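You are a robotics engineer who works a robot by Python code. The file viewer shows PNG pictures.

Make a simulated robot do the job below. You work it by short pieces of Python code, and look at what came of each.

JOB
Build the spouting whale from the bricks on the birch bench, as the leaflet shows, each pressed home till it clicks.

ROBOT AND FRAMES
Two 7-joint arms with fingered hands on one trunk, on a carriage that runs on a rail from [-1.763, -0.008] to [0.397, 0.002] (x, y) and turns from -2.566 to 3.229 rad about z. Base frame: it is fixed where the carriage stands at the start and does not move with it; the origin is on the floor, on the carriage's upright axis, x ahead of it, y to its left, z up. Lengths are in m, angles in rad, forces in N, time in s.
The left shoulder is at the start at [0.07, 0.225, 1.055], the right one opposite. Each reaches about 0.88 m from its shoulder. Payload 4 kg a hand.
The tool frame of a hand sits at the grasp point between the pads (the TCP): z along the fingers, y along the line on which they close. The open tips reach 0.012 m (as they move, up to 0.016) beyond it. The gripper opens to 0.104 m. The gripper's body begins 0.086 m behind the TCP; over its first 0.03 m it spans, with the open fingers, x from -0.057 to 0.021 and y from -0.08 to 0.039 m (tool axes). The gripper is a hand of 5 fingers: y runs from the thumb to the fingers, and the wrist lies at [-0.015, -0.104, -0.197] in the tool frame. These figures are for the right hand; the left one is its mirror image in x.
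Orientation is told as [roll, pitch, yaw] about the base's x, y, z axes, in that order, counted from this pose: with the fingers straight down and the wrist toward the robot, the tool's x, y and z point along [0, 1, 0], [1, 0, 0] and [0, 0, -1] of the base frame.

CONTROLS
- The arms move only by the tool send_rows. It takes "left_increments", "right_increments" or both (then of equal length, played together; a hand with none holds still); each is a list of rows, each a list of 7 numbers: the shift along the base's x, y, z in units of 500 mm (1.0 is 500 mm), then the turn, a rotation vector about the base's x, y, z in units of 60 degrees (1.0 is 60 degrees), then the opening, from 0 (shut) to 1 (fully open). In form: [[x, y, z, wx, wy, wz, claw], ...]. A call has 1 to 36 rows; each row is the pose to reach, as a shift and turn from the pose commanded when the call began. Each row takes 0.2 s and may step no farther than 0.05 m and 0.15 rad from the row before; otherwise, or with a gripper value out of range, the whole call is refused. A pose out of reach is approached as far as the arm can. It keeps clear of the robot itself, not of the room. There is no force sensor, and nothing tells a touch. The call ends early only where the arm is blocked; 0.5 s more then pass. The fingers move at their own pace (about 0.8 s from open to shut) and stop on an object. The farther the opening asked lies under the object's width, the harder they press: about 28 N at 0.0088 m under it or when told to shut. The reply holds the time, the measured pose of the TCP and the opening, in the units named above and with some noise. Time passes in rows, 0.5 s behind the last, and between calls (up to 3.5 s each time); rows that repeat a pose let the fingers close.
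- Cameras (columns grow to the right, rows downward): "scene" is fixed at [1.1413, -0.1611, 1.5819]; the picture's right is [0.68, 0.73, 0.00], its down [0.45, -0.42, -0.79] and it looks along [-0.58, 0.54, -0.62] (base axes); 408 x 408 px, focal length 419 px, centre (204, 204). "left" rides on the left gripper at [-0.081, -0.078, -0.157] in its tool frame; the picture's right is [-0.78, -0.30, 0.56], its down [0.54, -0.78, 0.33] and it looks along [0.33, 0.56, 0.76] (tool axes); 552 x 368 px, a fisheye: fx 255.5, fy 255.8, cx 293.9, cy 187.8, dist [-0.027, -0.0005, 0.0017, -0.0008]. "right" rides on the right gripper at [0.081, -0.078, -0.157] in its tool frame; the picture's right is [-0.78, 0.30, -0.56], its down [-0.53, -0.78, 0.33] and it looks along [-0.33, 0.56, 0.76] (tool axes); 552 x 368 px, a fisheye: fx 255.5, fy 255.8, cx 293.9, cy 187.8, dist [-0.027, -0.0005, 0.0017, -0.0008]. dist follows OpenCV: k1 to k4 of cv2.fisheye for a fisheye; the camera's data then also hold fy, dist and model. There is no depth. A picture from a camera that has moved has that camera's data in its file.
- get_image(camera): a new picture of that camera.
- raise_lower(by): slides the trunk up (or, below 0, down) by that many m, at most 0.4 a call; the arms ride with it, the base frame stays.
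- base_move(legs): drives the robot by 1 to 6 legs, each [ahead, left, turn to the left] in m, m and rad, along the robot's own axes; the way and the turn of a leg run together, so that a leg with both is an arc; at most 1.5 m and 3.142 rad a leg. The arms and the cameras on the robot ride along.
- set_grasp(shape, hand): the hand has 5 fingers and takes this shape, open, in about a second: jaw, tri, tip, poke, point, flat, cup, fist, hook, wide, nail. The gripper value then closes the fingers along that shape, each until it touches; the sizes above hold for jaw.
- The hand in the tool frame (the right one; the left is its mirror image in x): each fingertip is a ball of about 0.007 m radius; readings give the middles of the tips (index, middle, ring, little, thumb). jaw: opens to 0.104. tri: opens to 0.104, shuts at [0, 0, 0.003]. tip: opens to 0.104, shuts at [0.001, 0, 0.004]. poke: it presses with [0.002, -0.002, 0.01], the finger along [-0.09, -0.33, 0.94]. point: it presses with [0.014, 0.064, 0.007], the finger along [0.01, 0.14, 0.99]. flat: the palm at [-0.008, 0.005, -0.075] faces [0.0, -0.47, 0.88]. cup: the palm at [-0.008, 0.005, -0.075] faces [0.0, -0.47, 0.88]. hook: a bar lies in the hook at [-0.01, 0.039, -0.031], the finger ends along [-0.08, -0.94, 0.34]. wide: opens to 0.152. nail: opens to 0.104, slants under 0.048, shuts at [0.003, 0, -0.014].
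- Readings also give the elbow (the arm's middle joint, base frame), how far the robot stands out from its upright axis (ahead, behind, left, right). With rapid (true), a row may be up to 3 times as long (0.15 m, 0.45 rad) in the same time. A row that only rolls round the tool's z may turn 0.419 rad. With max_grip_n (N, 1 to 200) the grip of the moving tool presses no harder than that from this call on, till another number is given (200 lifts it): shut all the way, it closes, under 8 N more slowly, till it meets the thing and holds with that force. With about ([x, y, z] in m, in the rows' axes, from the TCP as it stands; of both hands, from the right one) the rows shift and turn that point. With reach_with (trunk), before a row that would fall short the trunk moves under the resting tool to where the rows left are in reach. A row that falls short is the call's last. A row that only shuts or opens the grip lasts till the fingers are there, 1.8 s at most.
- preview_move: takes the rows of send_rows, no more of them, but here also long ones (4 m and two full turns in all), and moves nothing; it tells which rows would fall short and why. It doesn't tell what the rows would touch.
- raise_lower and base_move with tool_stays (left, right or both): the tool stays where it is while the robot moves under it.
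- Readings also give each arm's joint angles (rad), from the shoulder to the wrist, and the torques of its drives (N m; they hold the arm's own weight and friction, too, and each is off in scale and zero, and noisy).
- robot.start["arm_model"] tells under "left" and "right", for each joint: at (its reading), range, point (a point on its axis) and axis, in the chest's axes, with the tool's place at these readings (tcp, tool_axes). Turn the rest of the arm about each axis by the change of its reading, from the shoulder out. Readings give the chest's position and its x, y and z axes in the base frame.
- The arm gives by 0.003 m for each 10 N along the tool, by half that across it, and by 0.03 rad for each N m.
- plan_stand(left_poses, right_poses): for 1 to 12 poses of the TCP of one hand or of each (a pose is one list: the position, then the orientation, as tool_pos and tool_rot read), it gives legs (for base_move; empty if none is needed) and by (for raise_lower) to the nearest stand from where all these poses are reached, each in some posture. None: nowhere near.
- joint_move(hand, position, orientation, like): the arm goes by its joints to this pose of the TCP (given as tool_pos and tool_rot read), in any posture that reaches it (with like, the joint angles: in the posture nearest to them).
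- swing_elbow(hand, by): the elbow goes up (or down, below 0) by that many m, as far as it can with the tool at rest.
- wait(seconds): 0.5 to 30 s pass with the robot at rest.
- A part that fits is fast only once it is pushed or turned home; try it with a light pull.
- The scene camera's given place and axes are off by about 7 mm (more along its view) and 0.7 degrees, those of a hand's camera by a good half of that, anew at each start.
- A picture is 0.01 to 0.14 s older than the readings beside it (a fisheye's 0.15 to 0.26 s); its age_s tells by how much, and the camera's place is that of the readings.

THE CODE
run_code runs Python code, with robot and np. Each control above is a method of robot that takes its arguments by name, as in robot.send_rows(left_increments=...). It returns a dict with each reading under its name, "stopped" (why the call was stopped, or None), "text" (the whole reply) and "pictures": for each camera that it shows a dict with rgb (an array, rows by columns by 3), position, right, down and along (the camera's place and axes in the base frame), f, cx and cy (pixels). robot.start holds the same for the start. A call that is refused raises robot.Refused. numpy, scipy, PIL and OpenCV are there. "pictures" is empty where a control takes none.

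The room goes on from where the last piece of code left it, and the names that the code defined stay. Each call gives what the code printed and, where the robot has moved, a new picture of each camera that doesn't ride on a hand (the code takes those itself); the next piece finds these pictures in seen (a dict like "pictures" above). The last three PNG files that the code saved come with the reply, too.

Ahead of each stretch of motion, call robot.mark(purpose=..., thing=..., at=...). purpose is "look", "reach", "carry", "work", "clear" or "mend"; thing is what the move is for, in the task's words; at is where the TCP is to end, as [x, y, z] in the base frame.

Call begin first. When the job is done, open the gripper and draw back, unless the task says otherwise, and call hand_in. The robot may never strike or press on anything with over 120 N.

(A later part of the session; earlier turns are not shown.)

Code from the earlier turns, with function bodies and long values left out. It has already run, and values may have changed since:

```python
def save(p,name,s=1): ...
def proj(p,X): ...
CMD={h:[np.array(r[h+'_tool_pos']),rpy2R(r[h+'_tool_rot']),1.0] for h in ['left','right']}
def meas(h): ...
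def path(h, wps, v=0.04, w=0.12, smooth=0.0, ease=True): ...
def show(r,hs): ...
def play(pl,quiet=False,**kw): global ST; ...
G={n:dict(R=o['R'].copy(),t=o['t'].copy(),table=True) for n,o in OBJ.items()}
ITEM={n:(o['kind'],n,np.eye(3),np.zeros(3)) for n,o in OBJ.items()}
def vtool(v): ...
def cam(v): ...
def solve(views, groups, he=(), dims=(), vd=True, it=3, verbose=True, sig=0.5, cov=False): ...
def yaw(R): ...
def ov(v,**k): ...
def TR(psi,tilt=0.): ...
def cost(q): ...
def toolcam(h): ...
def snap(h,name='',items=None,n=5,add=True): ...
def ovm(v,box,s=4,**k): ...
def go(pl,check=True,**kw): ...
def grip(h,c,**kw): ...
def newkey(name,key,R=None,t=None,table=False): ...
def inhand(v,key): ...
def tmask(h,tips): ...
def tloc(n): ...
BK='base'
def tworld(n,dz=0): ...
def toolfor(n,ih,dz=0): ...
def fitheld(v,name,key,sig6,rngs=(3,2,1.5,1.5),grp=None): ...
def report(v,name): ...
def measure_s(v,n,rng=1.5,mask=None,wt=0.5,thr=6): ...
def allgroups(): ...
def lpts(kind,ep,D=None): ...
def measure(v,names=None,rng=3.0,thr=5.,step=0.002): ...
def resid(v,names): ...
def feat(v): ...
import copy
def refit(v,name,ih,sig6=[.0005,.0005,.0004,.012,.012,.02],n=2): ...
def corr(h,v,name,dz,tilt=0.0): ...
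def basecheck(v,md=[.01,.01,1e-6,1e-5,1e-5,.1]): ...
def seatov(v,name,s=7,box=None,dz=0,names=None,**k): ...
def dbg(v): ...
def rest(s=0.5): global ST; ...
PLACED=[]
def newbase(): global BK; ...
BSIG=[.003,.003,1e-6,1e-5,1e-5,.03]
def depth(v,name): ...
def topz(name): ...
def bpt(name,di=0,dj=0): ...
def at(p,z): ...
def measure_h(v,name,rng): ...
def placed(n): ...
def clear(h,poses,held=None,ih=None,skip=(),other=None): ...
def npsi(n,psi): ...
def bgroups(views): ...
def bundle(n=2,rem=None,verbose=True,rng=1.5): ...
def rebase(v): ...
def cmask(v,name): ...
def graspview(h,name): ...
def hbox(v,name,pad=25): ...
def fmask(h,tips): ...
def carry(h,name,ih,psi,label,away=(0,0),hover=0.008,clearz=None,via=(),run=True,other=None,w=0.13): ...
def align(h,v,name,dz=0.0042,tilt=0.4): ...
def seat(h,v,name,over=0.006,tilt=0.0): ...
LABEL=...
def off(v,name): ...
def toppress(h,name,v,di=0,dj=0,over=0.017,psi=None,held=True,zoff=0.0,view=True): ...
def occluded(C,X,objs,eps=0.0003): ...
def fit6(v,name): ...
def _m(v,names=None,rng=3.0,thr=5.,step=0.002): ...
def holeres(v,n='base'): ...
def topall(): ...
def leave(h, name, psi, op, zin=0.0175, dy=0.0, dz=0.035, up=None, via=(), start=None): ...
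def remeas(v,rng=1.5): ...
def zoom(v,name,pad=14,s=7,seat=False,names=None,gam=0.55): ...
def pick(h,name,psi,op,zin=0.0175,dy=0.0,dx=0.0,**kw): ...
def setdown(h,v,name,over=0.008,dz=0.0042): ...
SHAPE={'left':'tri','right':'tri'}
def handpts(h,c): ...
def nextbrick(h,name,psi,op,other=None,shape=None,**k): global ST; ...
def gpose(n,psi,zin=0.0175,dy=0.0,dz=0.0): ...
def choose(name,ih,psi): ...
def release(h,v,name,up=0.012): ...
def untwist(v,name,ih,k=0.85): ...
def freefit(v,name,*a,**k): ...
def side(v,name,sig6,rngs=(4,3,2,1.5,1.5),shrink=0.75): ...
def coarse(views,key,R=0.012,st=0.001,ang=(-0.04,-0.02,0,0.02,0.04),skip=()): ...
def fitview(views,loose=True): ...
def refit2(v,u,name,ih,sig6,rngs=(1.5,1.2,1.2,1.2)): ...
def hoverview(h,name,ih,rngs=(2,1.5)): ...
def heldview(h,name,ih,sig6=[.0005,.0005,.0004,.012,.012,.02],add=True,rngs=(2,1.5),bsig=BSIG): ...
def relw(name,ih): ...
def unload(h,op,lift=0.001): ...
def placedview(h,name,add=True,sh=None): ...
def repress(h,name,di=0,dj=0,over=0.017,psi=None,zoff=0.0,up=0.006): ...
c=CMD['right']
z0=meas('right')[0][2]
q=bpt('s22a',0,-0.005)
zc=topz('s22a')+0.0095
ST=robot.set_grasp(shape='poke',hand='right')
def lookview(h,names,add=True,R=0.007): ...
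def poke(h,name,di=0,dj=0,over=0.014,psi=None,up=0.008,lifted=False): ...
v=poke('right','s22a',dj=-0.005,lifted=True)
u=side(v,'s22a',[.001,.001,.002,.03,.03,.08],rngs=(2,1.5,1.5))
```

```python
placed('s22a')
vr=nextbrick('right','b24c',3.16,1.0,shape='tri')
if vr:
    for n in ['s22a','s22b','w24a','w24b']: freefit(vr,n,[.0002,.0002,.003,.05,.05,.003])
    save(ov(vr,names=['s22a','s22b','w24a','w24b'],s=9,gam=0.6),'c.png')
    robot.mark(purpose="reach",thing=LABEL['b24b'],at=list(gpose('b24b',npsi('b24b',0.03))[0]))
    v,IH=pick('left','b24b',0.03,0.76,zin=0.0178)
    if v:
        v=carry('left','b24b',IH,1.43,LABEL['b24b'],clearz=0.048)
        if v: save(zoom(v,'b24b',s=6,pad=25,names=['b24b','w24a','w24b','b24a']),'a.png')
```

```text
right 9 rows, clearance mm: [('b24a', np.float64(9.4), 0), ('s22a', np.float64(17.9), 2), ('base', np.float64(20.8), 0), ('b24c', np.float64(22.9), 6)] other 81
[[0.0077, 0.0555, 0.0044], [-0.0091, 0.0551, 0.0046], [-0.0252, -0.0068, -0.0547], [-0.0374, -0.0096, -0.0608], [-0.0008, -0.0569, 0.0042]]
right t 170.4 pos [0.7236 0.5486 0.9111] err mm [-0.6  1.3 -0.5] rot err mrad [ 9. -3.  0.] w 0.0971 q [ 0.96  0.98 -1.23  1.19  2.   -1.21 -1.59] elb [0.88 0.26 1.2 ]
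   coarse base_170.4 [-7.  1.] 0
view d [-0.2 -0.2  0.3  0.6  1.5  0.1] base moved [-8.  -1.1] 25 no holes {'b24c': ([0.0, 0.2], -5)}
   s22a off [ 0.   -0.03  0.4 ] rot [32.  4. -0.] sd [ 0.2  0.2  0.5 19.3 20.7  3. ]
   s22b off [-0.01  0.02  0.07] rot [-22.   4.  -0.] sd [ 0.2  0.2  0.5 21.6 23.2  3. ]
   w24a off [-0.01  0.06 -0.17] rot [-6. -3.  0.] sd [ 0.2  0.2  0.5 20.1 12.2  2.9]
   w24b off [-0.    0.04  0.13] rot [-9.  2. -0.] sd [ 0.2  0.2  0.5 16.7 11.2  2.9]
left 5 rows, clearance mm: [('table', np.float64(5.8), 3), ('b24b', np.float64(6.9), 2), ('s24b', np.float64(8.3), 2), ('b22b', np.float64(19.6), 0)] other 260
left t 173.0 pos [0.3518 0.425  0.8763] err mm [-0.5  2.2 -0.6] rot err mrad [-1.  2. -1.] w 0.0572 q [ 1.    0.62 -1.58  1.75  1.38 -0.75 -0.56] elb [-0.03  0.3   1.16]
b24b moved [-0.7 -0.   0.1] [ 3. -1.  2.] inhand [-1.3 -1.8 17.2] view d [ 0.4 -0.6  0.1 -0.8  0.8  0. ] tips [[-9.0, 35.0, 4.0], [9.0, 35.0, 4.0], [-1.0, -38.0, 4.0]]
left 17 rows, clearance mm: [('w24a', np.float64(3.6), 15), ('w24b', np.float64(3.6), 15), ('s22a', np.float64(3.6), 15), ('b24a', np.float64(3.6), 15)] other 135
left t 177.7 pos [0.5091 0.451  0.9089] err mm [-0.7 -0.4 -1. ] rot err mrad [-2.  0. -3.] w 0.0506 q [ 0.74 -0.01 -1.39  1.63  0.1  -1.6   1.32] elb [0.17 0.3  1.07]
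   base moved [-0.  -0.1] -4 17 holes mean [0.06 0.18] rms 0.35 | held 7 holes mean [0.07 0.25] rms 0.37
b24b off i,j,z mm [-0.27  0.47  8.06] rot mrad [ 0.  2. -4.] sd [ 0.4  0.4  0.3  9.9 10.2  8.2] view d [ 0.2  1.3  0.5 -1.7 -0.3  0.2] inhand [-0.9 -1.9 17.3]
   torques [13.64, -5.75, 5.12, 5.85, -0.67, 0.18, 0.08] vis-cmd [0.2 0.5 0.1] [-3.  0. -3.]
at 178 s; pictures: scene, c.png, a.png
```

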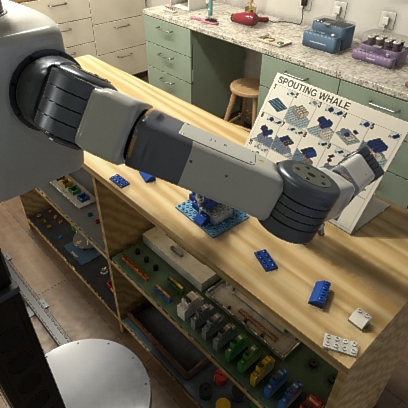

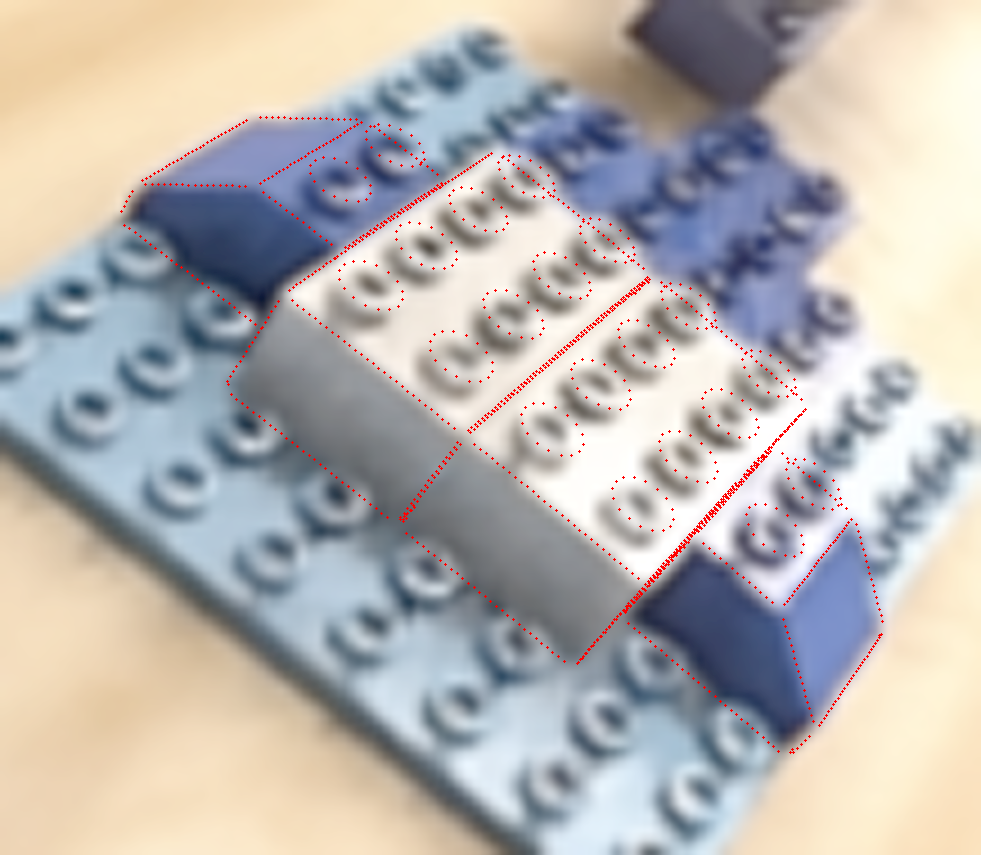

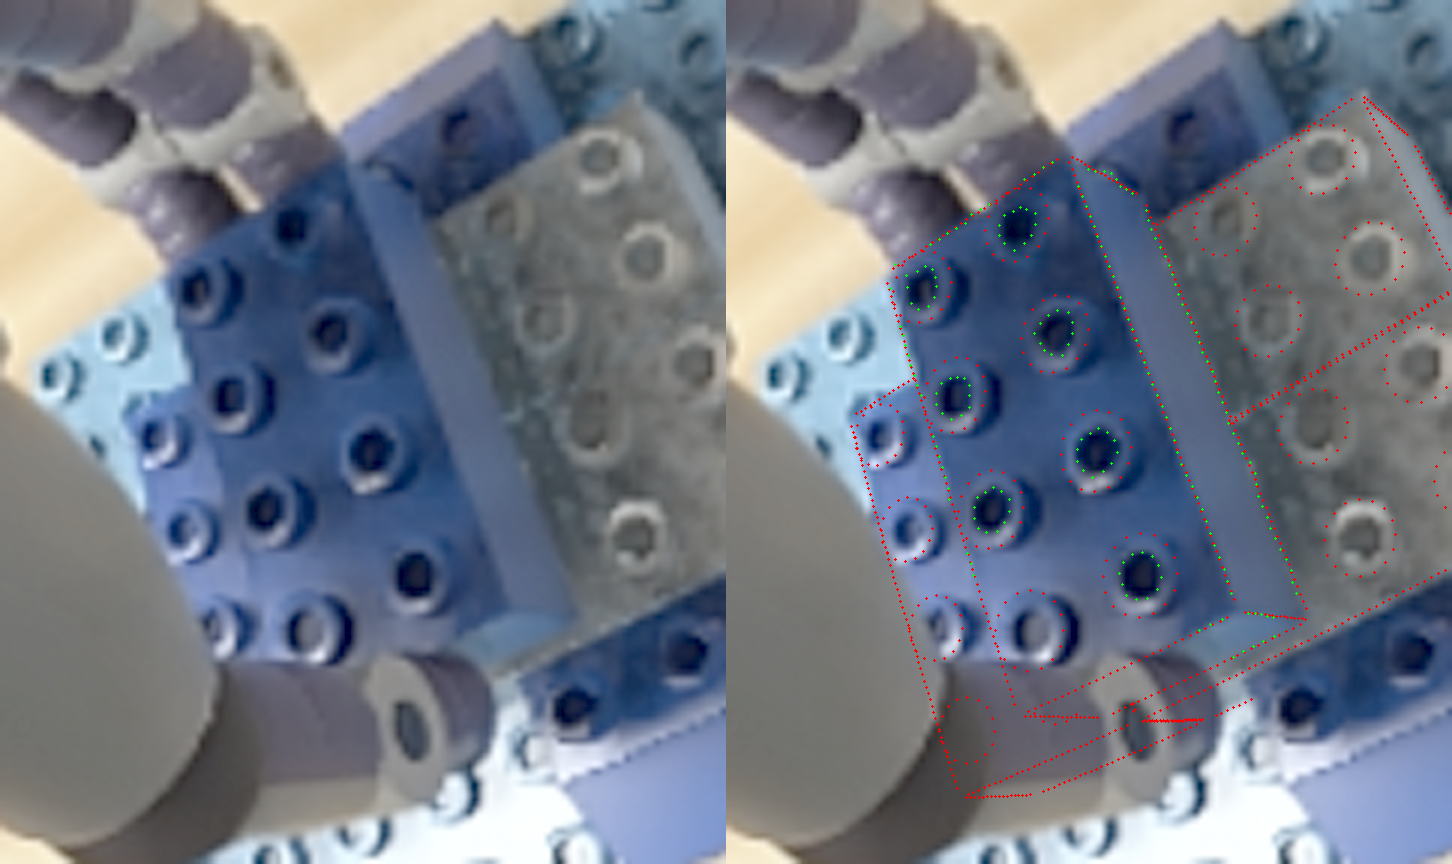

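```python
v,ok=setdown('left',v,'b24b',over=0.007)
if ok:
    v=toppress('left','b24b',v,over=0.020)
    u=side(v,'b24b',[.001,.001,.002,.03,.03,.08],rngs=(2,1.5,1.5))
    save(zoom(u,'b24b',s=9,pad=10,seat=True,names=['b24b','w24a','w24b']),'c.png')
save(zoom(v,'b24b',seat=True,names=['b24b','w24a','w24b']),'a.png')
```

```text
left t 180.3 pos [0.5114 0.4512 0.9036] err mm [ 1.2 -0.3  8.6] rot err mrad [10. -6.  4.] w 0.0507 q [ 0.72 -0.01 -1.4   1.61  0.08 -1.58  1.34] elb [0.18 0.29 1.07]
   base moved [ 0.3 -0. ] -2 20 holes mean [0.1  0.11] rms 0.37 | held 7 holes mean [0.03 0.04] rms 0.28
b24b off i,j,z mm [-0.27  0.31  2.25] rot mrad [11.  6. -1.] sd [ 0.5  0.6  0.8 14.1 13.6  9.8] view d [-0.4  1.  -0.2 -2.6 -0.3  0.5] inhand [ 0.2 -2.4 16.3]
   torques [5.27, -2.64, 0.08, 1.11, 1.23, -0.1, -0.08] vis-cmd [1.1 0.5 8.3] [ 8. -6.  6.]
   depth: centre 2.69 corners {(16, -32): 2.4, (-16, -32): 2.5, (16, 32): 2.8, (-16, 32): 3.0} sd [0.3 8.3 8.2]
left t 185.2 pos [0.5153 0.4479 0.9157] err mm [ 3.9 -1.5 16.4] rot err mrad [ 21. -19.   6.] w 0.0286 q [ 0.74 -0.02 -1.39  1.63  0.09 -1.6   1.34] elb [0.18 0.29 1.07]
   tips [[-8.0, 26.0, 3.0], [9.0, 6.0, -3.0], [3.0, -26.0, 2.0]] force ~55 N
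   base moved [-0.2 -1.6] -2 22 holes mean [0.06 0.17] rms 0.37
b24b off i,j,z mm [-0.03 -0.71  0.96] rot mrad [-12.  18.   5.] sd [ 0.7  0.6  1.3 18.7 20.2 12.7] view d [-0.5  0.9  0.6 -2.   0.4  0.3] inhand [ 4.2 -2.7 30.7]
   depth: centre 0.13 corners {(16, -32): -0.0, (-16, -32): 0.1, (16, 32): 0.2, (-16, 32): 0.3} sd [ 0.5 10.4 11.3]
   torques [2.32, 2.53, -1.5, -3.78, 1.34, -0.15, -0.23] vis-cmd [ 3.4 -0.2 17.1] [ 19. -17.   7.]
b24b off i,j,z mm [-0.19 -0.3   0.27] rot mrad [-4. 11.  4.] sd [ 0.4  0.3  0.5 14.9 15.3 12. ] view d [-0.4  1.   0.6 -1.8  0.9  0.1] inhand [ 4.3 -2.3 31.4]
at 188 s; pictures: scene, c.png, a.png
```

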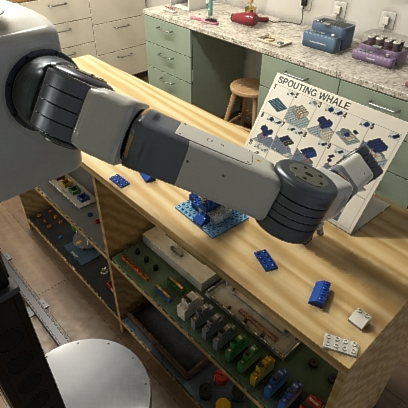

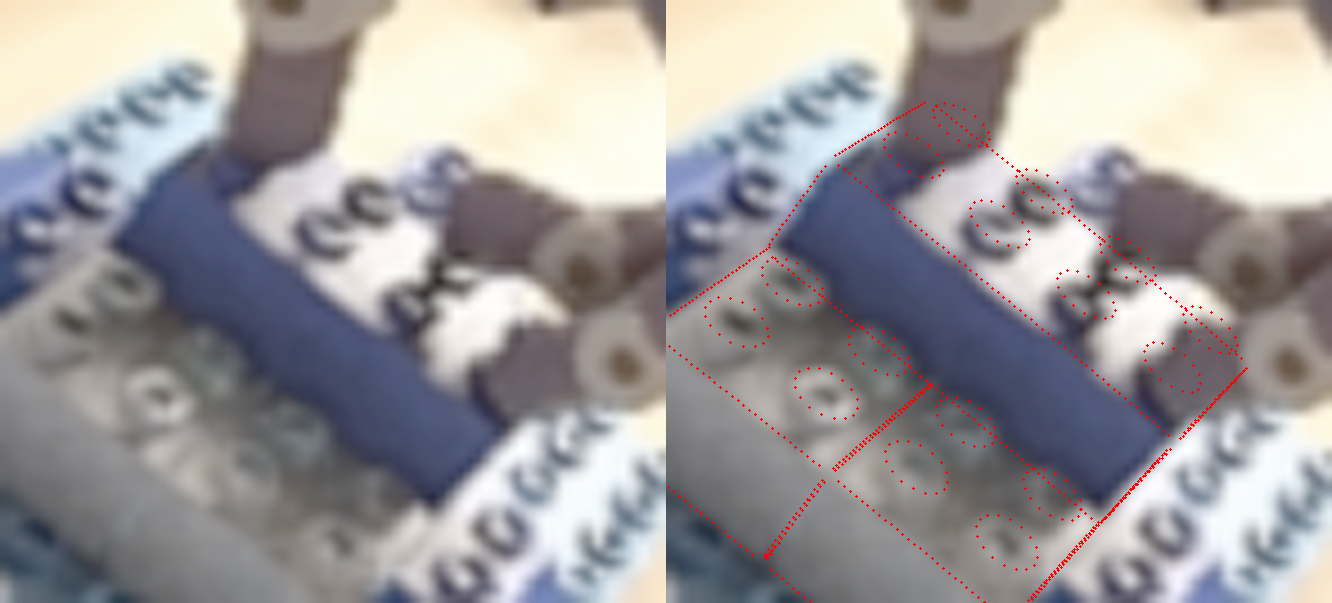

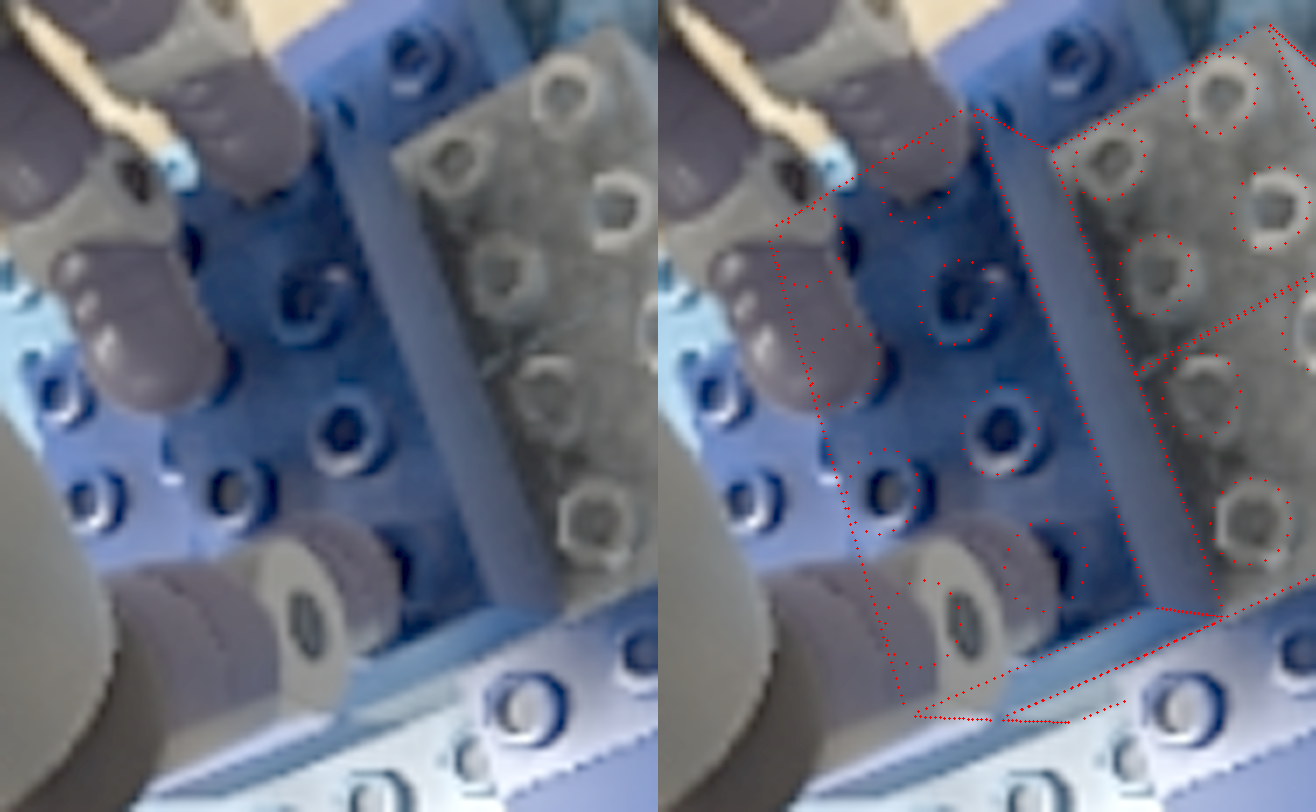

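```python
placed('b24b')
def toppress(h,name,v,di=0,dj=0,over=0.019,psi=None,zoff=0.0):
    c=CMD[h]; Rp=c[1] if psi is None else TR(psi); q=bpt(name,di,dj); zc=topz(name)+0.011+zoff
    robot.mark(purpose="work",thing=LABEL[name],at=list(at(q,zc)))
    op=relw(name,inhand(v,v['key'])); pl=unload(h,op); z0=pl[-1][0][2]; zu=max(zc+0.014,z0+0.008)
    pl+=[(at(c[0],z0+0.006),c[1],op+0.03),(at(c[0],zu-0.006),c[1],op+0.05),(at(c[0],zu),c[1],op+0.05)]
    CMD[h]=list(pl[-1]); pl+=path(h,[(at(q,zu),Rp,0.0)],w=0.14); CMD[h]=c
    pl+=[(at(q,zu),Rp,0.0)]
    pl+=[(at(q,zc+d),Rp,0) for d in [0.007,0.001]+list(np.linspace(-0.005,-over,max(2,int(np.ceil(over/0.007)))))]
    play({h:pl},quiet=True); rest(); show(ST,[h]); print('   tips',np.round(np.array(ST[h+'_fingertips'])[[0,1,4]]*1000).tolist(),'force ~%.0f N'%((meas(h)[0][2]-CMD[h][0][2])/0.0003))
    u=placedview(h,name); dbg(u); return u
c=CMD['left'];z0=meas('left')[0][2]
st=[(at(c[0],z0-0.008),c[1],0),(at(c[0],z0+0.001),c[1],0),(at(c[0],z0+0.001),c[1],0.6),(at(c[0],z0+0.014),c[1],0.62)]
vl=nextbrick('left','s24a',1.68,0.78,start=st,dy=0.002,zin=0.0165)
if vl:
    vr=lookview('right',['b24c'],R=0.012)
    for n in ['b24b']: freefit(vr,n,[.0002,.0002,.003,.05,.05,.003])
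    save(ov(vr,names=['s22a','s22b','w24a','w24b','b24b'],s=9,gam=0.6),'c.png')
```

```text
left 13 rows, clearance mm: [('b24b', np.float64(13.8), 0), ('s24a', np.float64(21.1), 11), ('s22a', np.float64(31.0), 0), ('s22b', np.float64(31.9), 0)] other 136
left t 192.9 pos [0.1591 0.4453 0.9095] err mm [-1.5 -1.1 -1.1] rot err mrad [5. 2. 4.] w 0.0791 q [ 0.54  0.97 -1.12  2.16  0.26 -1.27  1.28] elb [-0.11  0.17  1.14]
view d [-1.1  0.7 -0.4  0.5 -1.8 -0.5] base moved [-2.9 -1.2] -17 no holes {'s24a': ([0.1, -0.0], -1)}
   coarse base_192.9 [ 1. 12.] -0.03
view d [-0.6 -0.3 -0.6  1.1  1.1 -0.3] base moved [-2.8 11.4] -54 no holes {'b24c': ([-0.0, -0.0], 1)}
   b24b off [ 0.01 -0.12  0.26] rot [-5. 11.  1.] sd [ 0.2  0.2  0.5 15.3 19.   3. ]
at 195 s; pictures: scene, c.png
```

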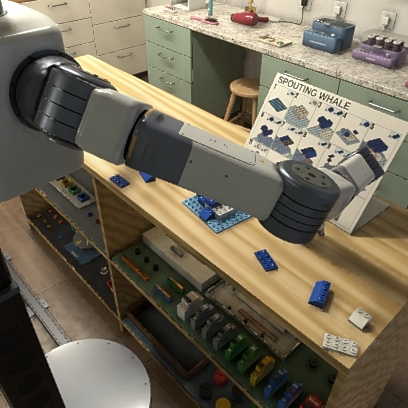

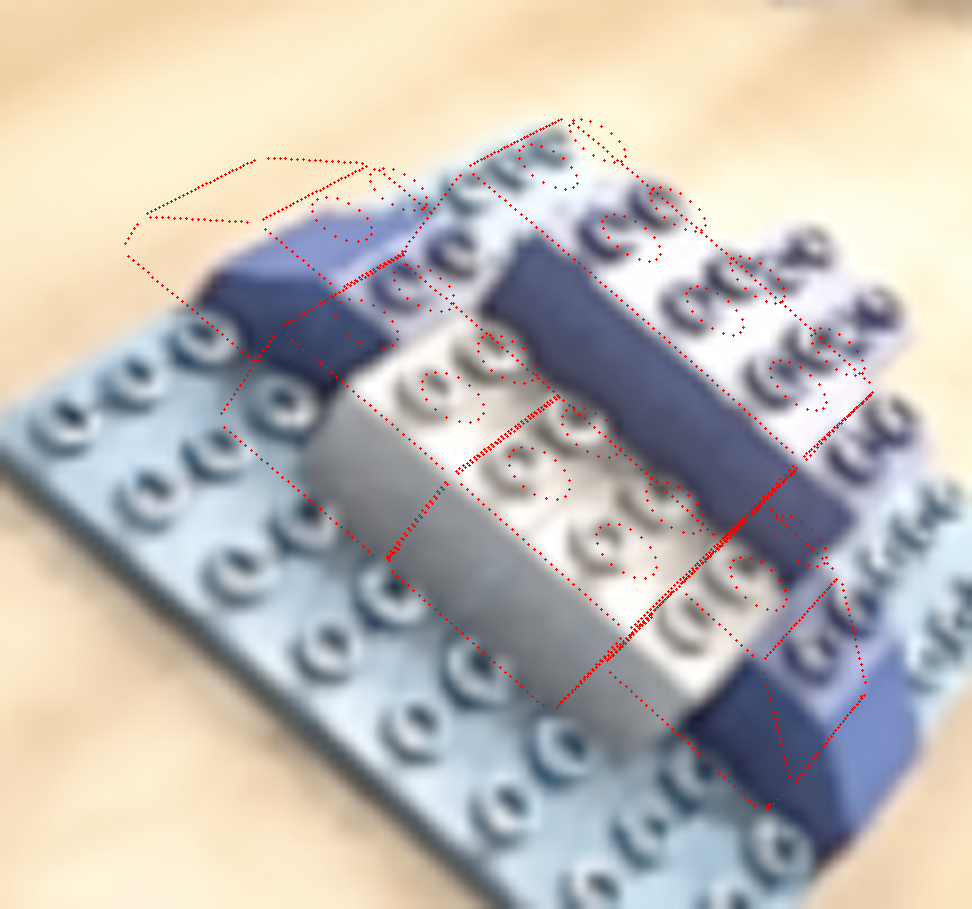

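```python
G[BK]['t']=G[BK]['t']+[0.003,0.012,0]
coarse([vr],BK,R=0.016,st=0.001,ang=(-0.06,-0.04,-0.02,0,0.02,0.04,0.06));G[BK].update(R0=G[BK]['R'].copy(),t0=G[BK]['t'].copy())
for rng in (2,2,1.5,1.5): remeas(vr,rng); solve([vr],{BK:BSIG},sig=max(.5,rng/2),verbose=False)
rebase(vr)
print(G[BK]['t'],yaw(G[BK]['R']),'start',G['base']['t'],yaw(G['base']['R']))
for n in ['b24b','s22a','s22b']: freefit(vr,n,[.0002,.0002,.003,.05,.05,.003])
save(ov(vr,names=['s22a','s22b','w24a','w24b','b24b','base'],s=7,gam=0.6,pad=3),'c.png')
```

```text
[0.5098 0.4722 0.8591] -0.11504457098521434 start [0.518  0.4497 0.8591] -0.13808412374402992
   b24b off [-0.03 -0.14  0.37] rot [ 5. 17. -0.] sd [ 0.2  0.2  0.4 12.7 16.1  3. ]
   s22a off [-0.01  0.03  0.09] rot [17. -3.  0.] sd [ 0.2  0.2  0.5 23.1 21.9  3. ]
   s22b off [-0.02  0.02  0.18] rot [-15.   5.   0.] sd [ 0.2  0.2  0.5 25.  22.5  3. ]
at 195 s; pictures: c.png
```

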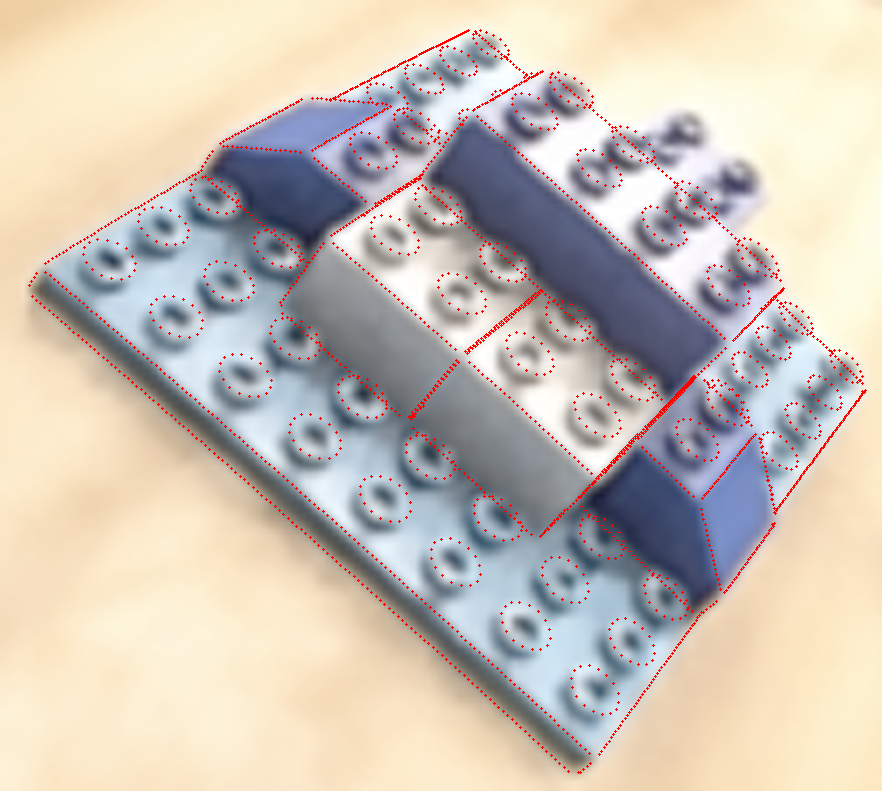

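```python
robot.mark(purpose="reach",thing=LABEL['b24c'],at=list(gpose('b24c',npsi('b24c',3.16))[0]))
v,IH=pick('right','b24c',3.16,0.76,zin=0.0182)
if v:
    print(G[BK]['t'])
    v=carry('right','b24c',IH,1.45,LABEL['b24c'],away=(0.004,0),clearz=0.056)
    if v: save(zoom(v,'b24c',s=6,pad=25,names=['b24c','b24b','w24a','w24b','b24a']),'a.png')
```

```text
right 5 rows, clearance mm: [('table', np.float64(6.2), 3), ('b24c', np.float64(6.9), 3), ('base', np.float64(70.9), 0), ('bp_b', np.float64(87.4), 3)] other 430
right t 197.9 pos [0.7234 0.5484 0.8783] err mm [-0.9  0.9  1. ] rot err mrad [-4. -4.  6.] w 0.0563 q [ 0.94  0.93 -1.26  1.1   2.02 -1.19 -1.65] elb [0.87 0.27 1.19]
b24c moved [-0.9  0.1  0. ] [  1.   0. -11.] inhand [ 0.5 -0.7 19. ] view d [-0.2 -0.6  0.2  0.2  1.4 -0.9] tips [[7.0, 36.0, 4.0], [-8.0, 36.0, 4.0], [1.0, -36.0, 4.0]]
[0.5099 0.4723 0.8591]
right 19 rows, clearance mm: [('w24b', np.float64(3.6), 17), ('w24a', np.float64(3.6), 17), ('s22b', np.float64(3.6), 17), ('s22a', np.float64(3.6), 17)] other 152
right t 202.6 pos [0.549  0.4686 0.9118] err mm [ 2.8 -0.3  0.1] rot err mrad [ 0. -0. -4.] w 0.0498 q [ 0.72  0.87 -1.31  2.13  0.27 -1.39  1.44] elb [0.85 0.25 1.14]
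   base moved [-0.2 -0.3] 1 20 holes mean [-0.07  0.13] rms 0.31 | held 7 holes mean [-0.3  -0.04] rms 0.35
b24c off i,j,z mm [ 5.77 -0.44  7.97] rot mrad [ -2. -10.  -2.] sd [0.4 0.3 0.4 9.6 9.9 7.8] view d [-0.2 -0.3  0.5 -1.7  1.8  1.6] inhand [ 0.5 -0.9 19. ]
   torques [11.11, 6.58, 5.04, 3.84, -0.69, -0.05, 0.05] vis-cmd [ 1.6 -0.7  0. ] [-1.  2. -3.]
at 203 s; pictures: scene, a.png
```

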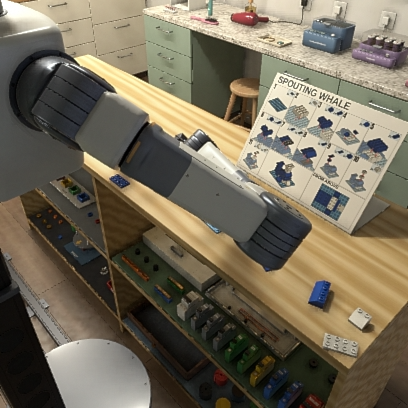

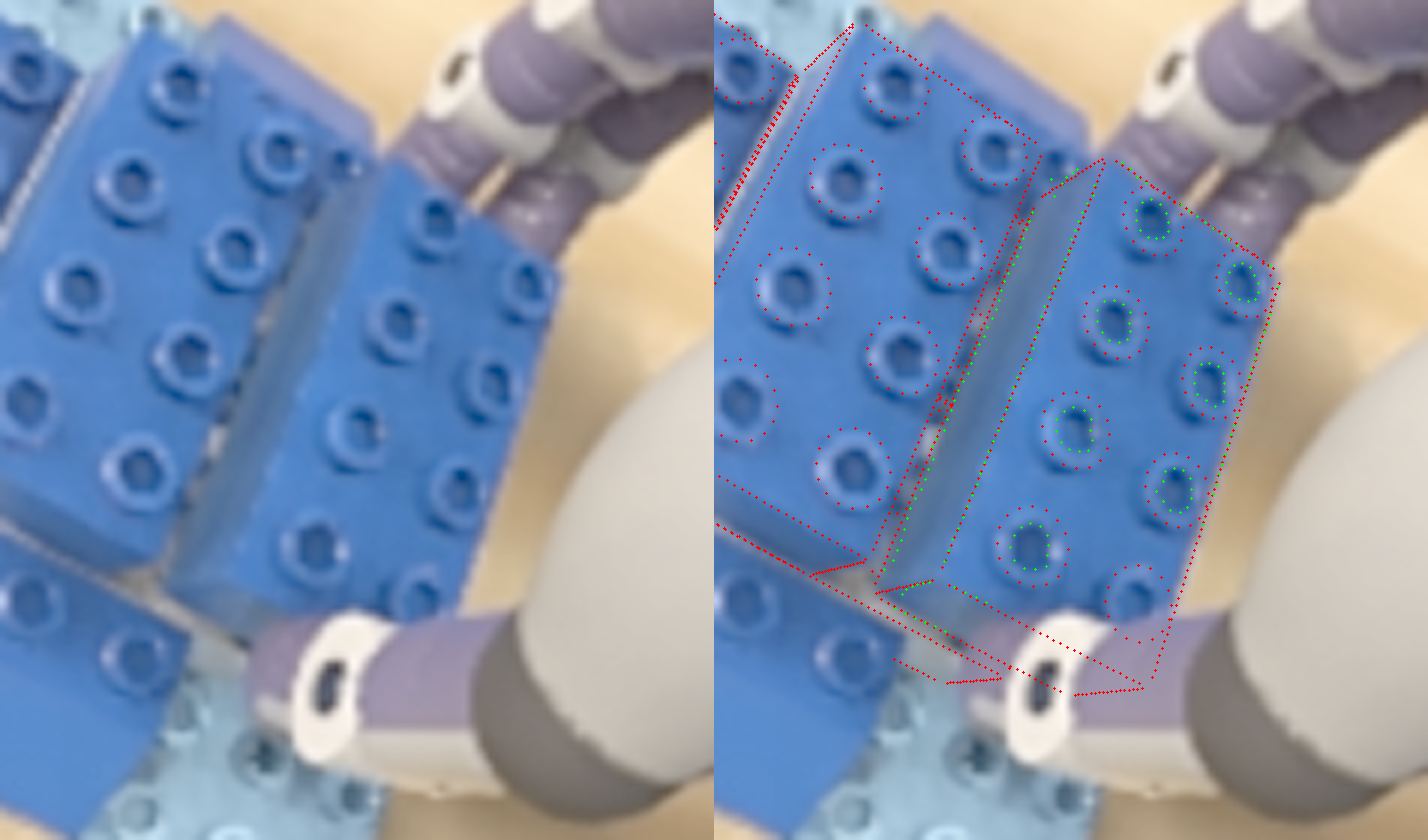

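```python
v,ok=setdown('right',v,'b24c',over=0.007)
print(ok)
save(zoom(v,'b24c'),'a.png')
```

```text
base moved [-0.5 -0.1] -1 20 holes mean [-0.11  0.14] rms 0.33 | held 7 holes mean [-0.27 -0.  ] rms 0.33
b24c off i,j,z mm [ 0.21 -0.08  4.5 ] rot mrad [-1. -7.  3.] sd [ 0.4  0.4  0.4  9.6 11.7  8.6] view d [-0.6  0.1  1.1 -0.9  0.9  0.9] inhand [ 0.5 -0.8 19.1]
   torques [11.04, 5.35, 5.11, 3.88, -0.64, 0.02, 0.05] vis-cmd [-0.4 -0.2  0.3] [-1. -5. -3.]
right t 205.4 pos [0.5422 0.4708 0.9051] err mm [0.5 1.7 8.4] rot err mrad [17.  4.  1.] w 0.0498 q [ 0.7   0.84 -1.31  2.11  0.24 -1.37  1.45] elb [0.85 0.25 1.13]
   base moved [-1.   0.4] 2 20 holes mean [-0.12  0.15] rms 0.37 | held 7 holes mean [-0.32 -0.16] rms 0.44
b24c off i,j,z mm [0.27 0.36 2.19] rot mrad [15. 16.  6.] sd [ 0.6  0.5  0.8 12.8 15.6  8.5] view d [-1.2 -0.5  0.3 -1.9  2.8  0.4] inhand [ 0.2 -0.8 18.5]
   torques [5.29, 5.76, 0.37, 0.67, 0.8, -0.13, -0.07] vis-cmd [-0.9  0.6  8.6] [14.  7.  2.]
   depth: centre 2.61 corners {(-16, 32): 3.2, (16, 32): 2.5, (-16, -32): 2.7, (16, -32): 2.0} sd [0.3 7.  7.1]
True
at 205 s; pictures: scene, a.png
```

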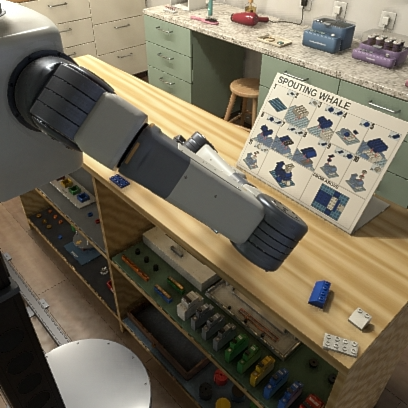

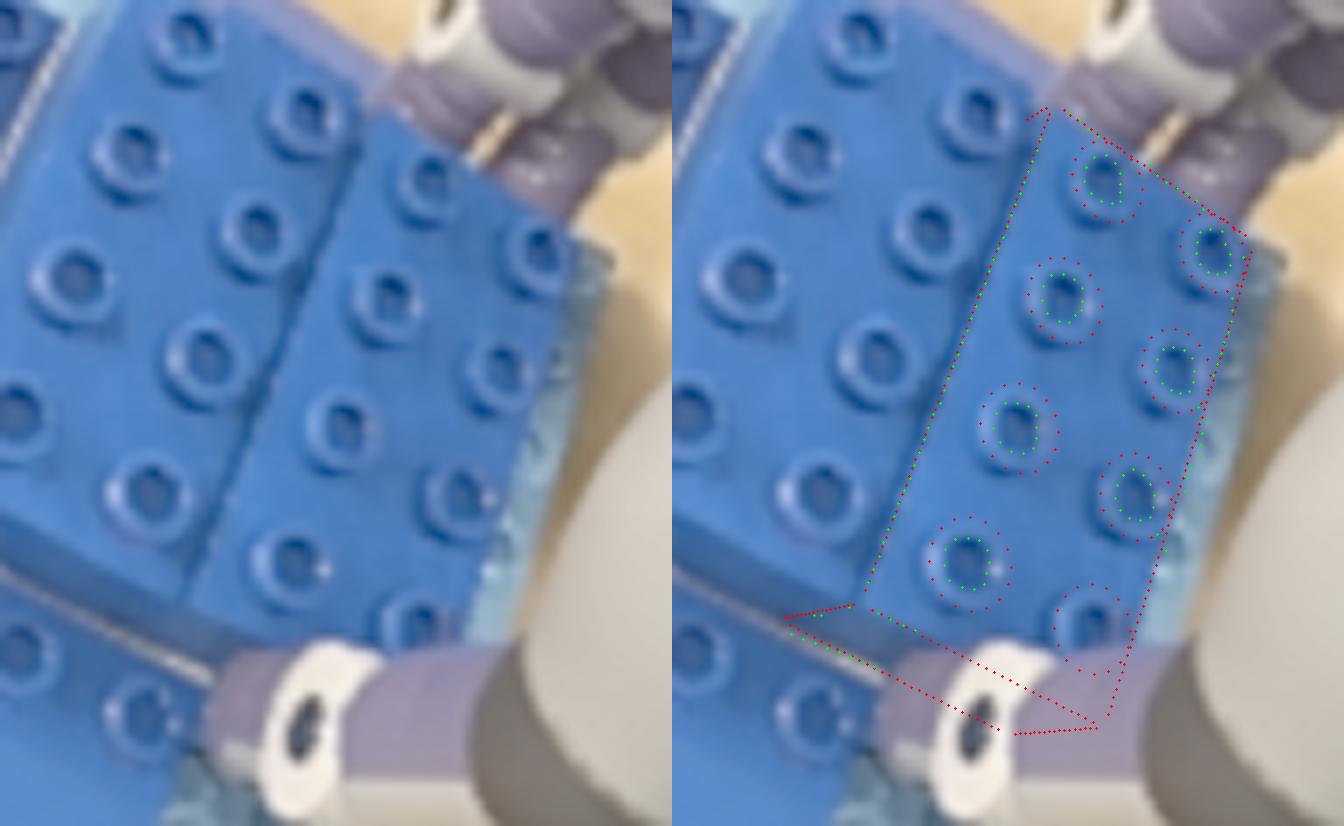

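```python
v=toppress('right','b24c',v,over=0.020)
save(zoom(v,'b24c'),'a.png')
import inspect
```

```text
right t 212.7 pos [0.5364 0.4746 0.9189] err mm [-3.5  5.8 19.6] rot err mrad [33.  6.  0.] w 0.0001 q [ 0.73  0.84 -1.31  2.12  0.24 -1.4   1.45] elb [0.84 0.25 1.14]
   tips [[7.0, -3.0, 2.0], [-10.0, -0.0, 2.0], [-1.0, 0.0, 1.0]] force ~65 N
   base moved [ 0.7 -0.9] -6 22 holes mean [-0.13  0.08] rms 0.30
b24c off i,j,z mm [ 0.54  0.32 -0.44] rot mrad [14. 16. -7.] sd [ 1.5  0.7  2.3 22.4 31.6 19.5] view d [-0.5 -0.   0.1 -1.3  1.2  0.5] inhand [-6.3 -6.4 34.2]
   depth: centre 0.17 corners {(-16, 32): 0.8, (16, 32): 0.1, (-16, -32): 0.3, (16, -32): -0.5} sd [ 0.7 11.3 18.8]
   torques [-2.31, 5.11, -5.4, -2.75, 3.26, -0.06, -0.19] vis-cmd [-3.8  5.1 19.5] [31.  8.  1.]
at 213 s; pictures: scene, a.png
```

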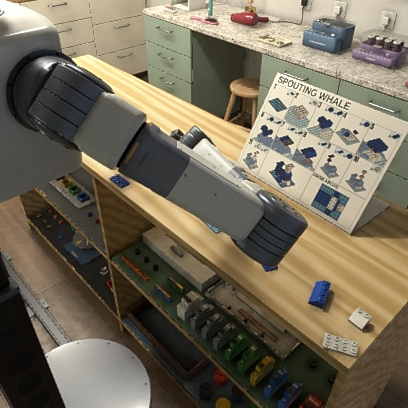

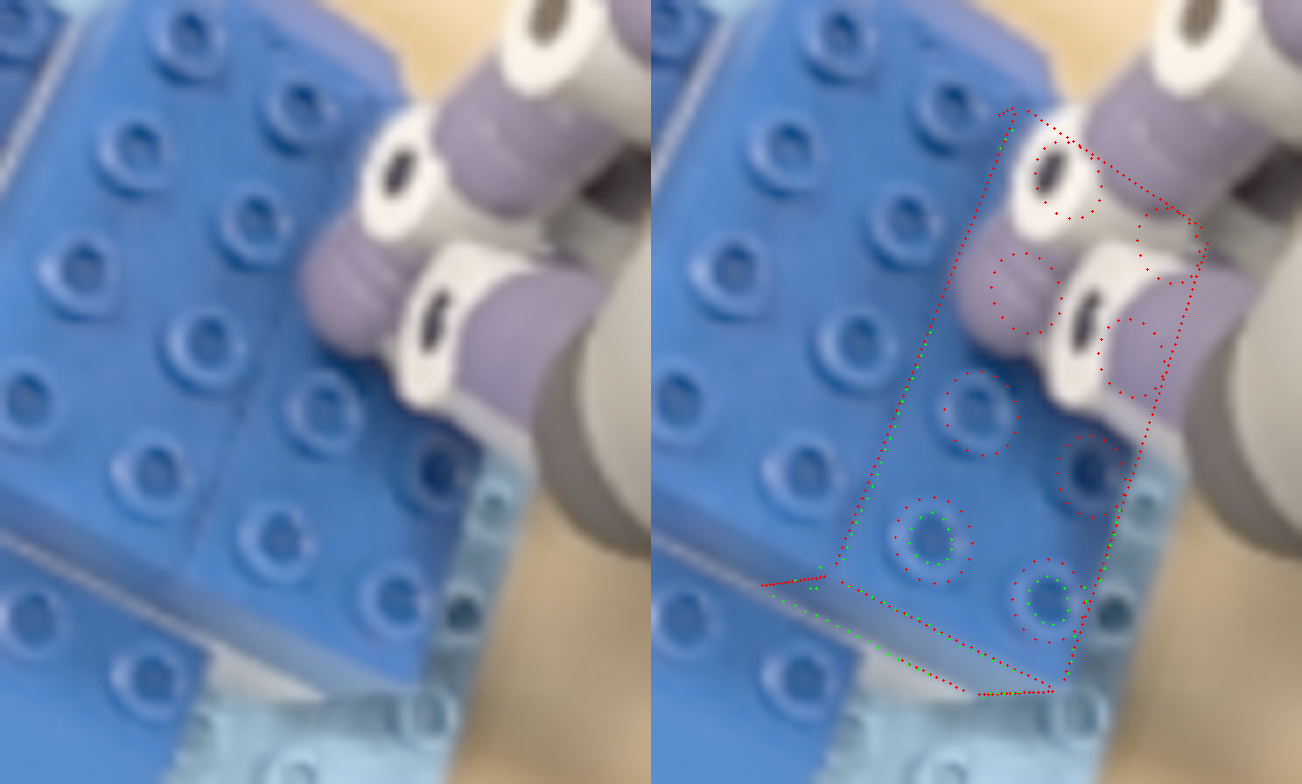

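```python
for n in ITEM:
    if n not in PLACED and n in G and n!='base': print(n,np.round(G[n]['t'],4),round(yaw(G[n]['R']),3))
```

```text
w22a [-0.0158  0.4666  0.8591] 0.672
b22a [0.066  0.494  0.8591] -0.009
s24a [0.1588 0.4451 0.8591] -1.462
s24b [0.2545 0.4227 0.8591] -0.278
bp_a [0.2224 0.3456 0.8591] -0.001
b22c [0.2518 0.6532 0.8591] 0.342
kp [0.3676 0.6036 0.8591] -0.07
w22b [0.4714 0.5891 0.8591] 0.502
b24c [0.7253 0.5476 0.8591] 0.016
bp_b [0.7278 0.4205 0.8591] -0.379
s24c [0.8745 0.4267 0.8591] -1.217
ws [0.97   0.4317 0.8591] -0.047
wp [0.9761 0.3541 0.8591] 0.474
at 213 s; pictures: none, as the robot has not moved
```

```python
placed('b24c')
print(ST['left_fingertips'], ST['left_gripper'] if 'left_gripper' in ST else [k for k in ST if 'left' in k])
vr=nextbrick('right','bp_b',2.76,0.76,zin=0.0115,dz=0.04)
if vr: 
    save(np.hstack([vr['pic']['rgb']]),'a.png'); save(zoom(vr,'base',pad=10,s=4,names=PLACED+['base']),'b.png')
```

```text
[[-0.008, 0.0471, 0.0041], [0.0078, 0.0469, 0.0039], [0.0252, -0.0078, -0.0551], [0.0364, -0.0088, -0.0614], [0.0004, -0.0492, 0.0029]] ['left_tool_pos', 'left_tool_rot', 'left_gripper_width', 'left_shape', 'left_fingertips', 'left_joint angles', 'left_joint torques', 'left_elbow', 'trunk travel left (down, up)']
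right 15 rows, clearance mm: [('b24c', np.float64(6.3), 0), ('b24b', np.float64(8.0), 0), ('w24b', np.float64(25.5), 0), ('w24a', np.float64(26.1), 0)] other 148
right t 217.4 pos [0.7273 0.4232 0.909 ] err mm [ 0.4  2.4 -1.6] rot err mrad [0. 3. 4.] w 0.0808 q [ 0.83  1.42 -1.41  1.81  2.01 -0.65 -1.19] elb [0.94 0.15 1.27]
view d [-0.6  0.4 -0.5  0.1  0.9 -0.9] base moved [2.9 0.9] -1 no holes {'bp_b': ([-0.1, 0.4], -3)}
at 217 s; pictures: scene, a.png, b.png
```

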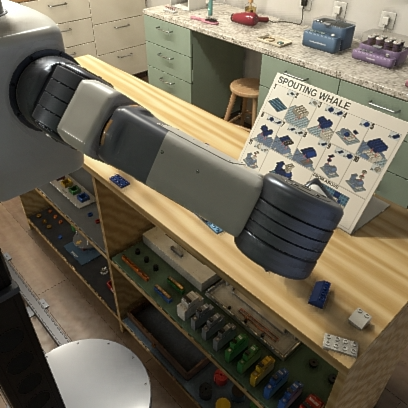

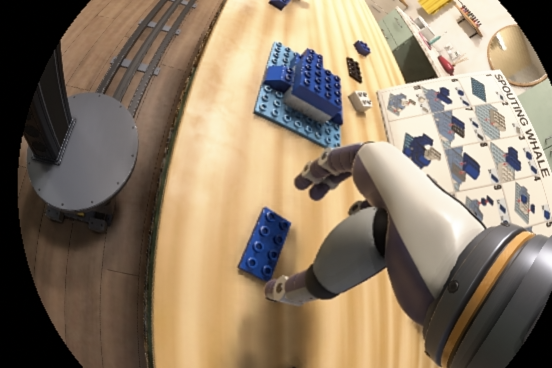

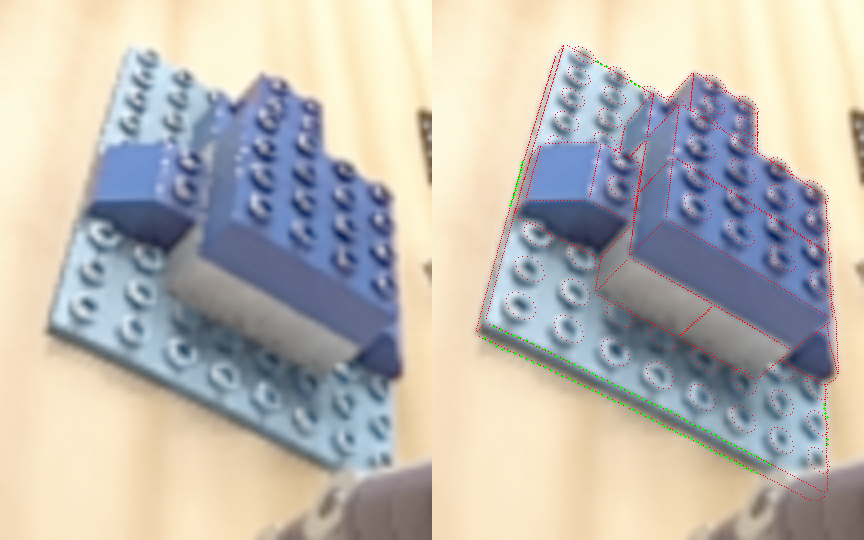

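```python
robot.mark(purpose="reach",thing=LABEL['s24a'],at=list(gpose('s24a',npsi('s24a',1.68),0.0165,0.002)[0]))
v,IH=pick('left','s24a',1.68,0.78,zin=0.0165,dy=0.002)
if v: save(zoom(v,'s24a'),'a.png')
```

```text
left 5 rows, clearance mm: [('table', np.float64(4.5), 4), ('s24a', np.float64(7.0), 4), ('bp_a', np.float64(36.0), 3), ('s24b', np.float64(46.8), 4)] other 400
left t 220.1 pos [0.1614 0.4474 0.8766] err mm [0.7 1.1 1. ] rot err mrad [-4.  5. -2.] w 0.0544 q [ 0.52  0.93 -1.17  2.08  0.2  -1.21  1.3 ] elb [-0.1   0.17  1.13]
s24a moved [-0.5 -0.2 -0. ] [ -0.   1. -14.] inhand [ 3.6 -1.7 16.8] view d [-0.   0.5  0.4  1.6 -1.5 -2. ] tips [[-8.0, 35.0, 4.0], [8.0, 36.0, 4.0], [-1.0, -37.0, 4.0]]
at 220 s; pictures: scene, a.png
```

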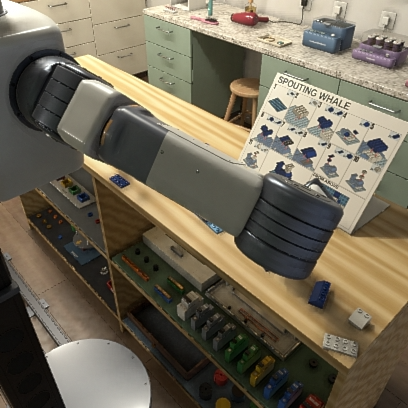

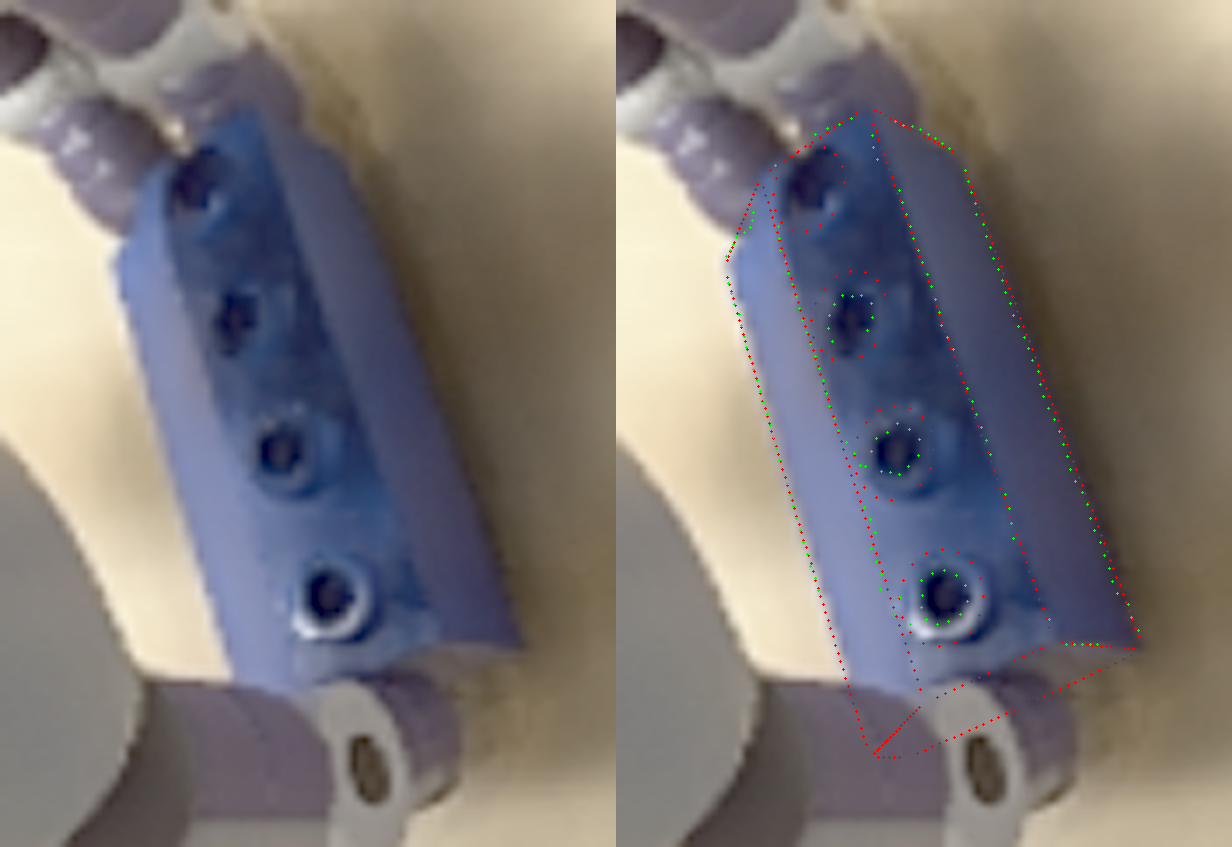

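```python
v=carry('left','s24a',IH,1.45,LABEL['s24a'],away=(-0.004,0),clearz=0.052)
if v: save(zoom(v,'s24a',pad=30,s=5,names=PLACED+['s24a','base']),'a.png')
```

```text
left 14 rows, clearance mm: [('b24b', np.float64(3.1), 12), ('b22b', np.float64(3.6), 12), ('b24a', np.float64(3.6), 12), ('w24b', np.float64(5.7), 12)] other 123
left t 224.1 pos [0.4795 0.4776 0.9082] err mm [-0.3 -0.4 -1.3] rot err mrad [-2. -2.  2.] w 0.05 q [ 0.75  0.08 -1.34  1.66  0.14 -1.52  1.22] elb [0.14 0.29 1.07]
   base moved [-0.2 -0.3] -4 22 holes mean [0.03 0.11] rms 0.31 | held 3 holes mean [0.27 0.21] rms 0.36
s24a off i,j,z mm [-5.43  0.11  7.66] rot mrad [-8. -2.  3.] sd [ 0.4  0.4  0.4 10.9  9.5  8.7] view d [-0.8  0.9  0.1 -3.8 -1.  -0.2] inhand [ 3.9 -1.6 16.9]
   torques [14.34, -4.86, 5.47, 5.84, -0.66, 0.23, 0.09] vis-cmd [-1.4  0.1 -0.3] [-6. -3.  1.]
at 224 s; pictures: scene, a.png
```

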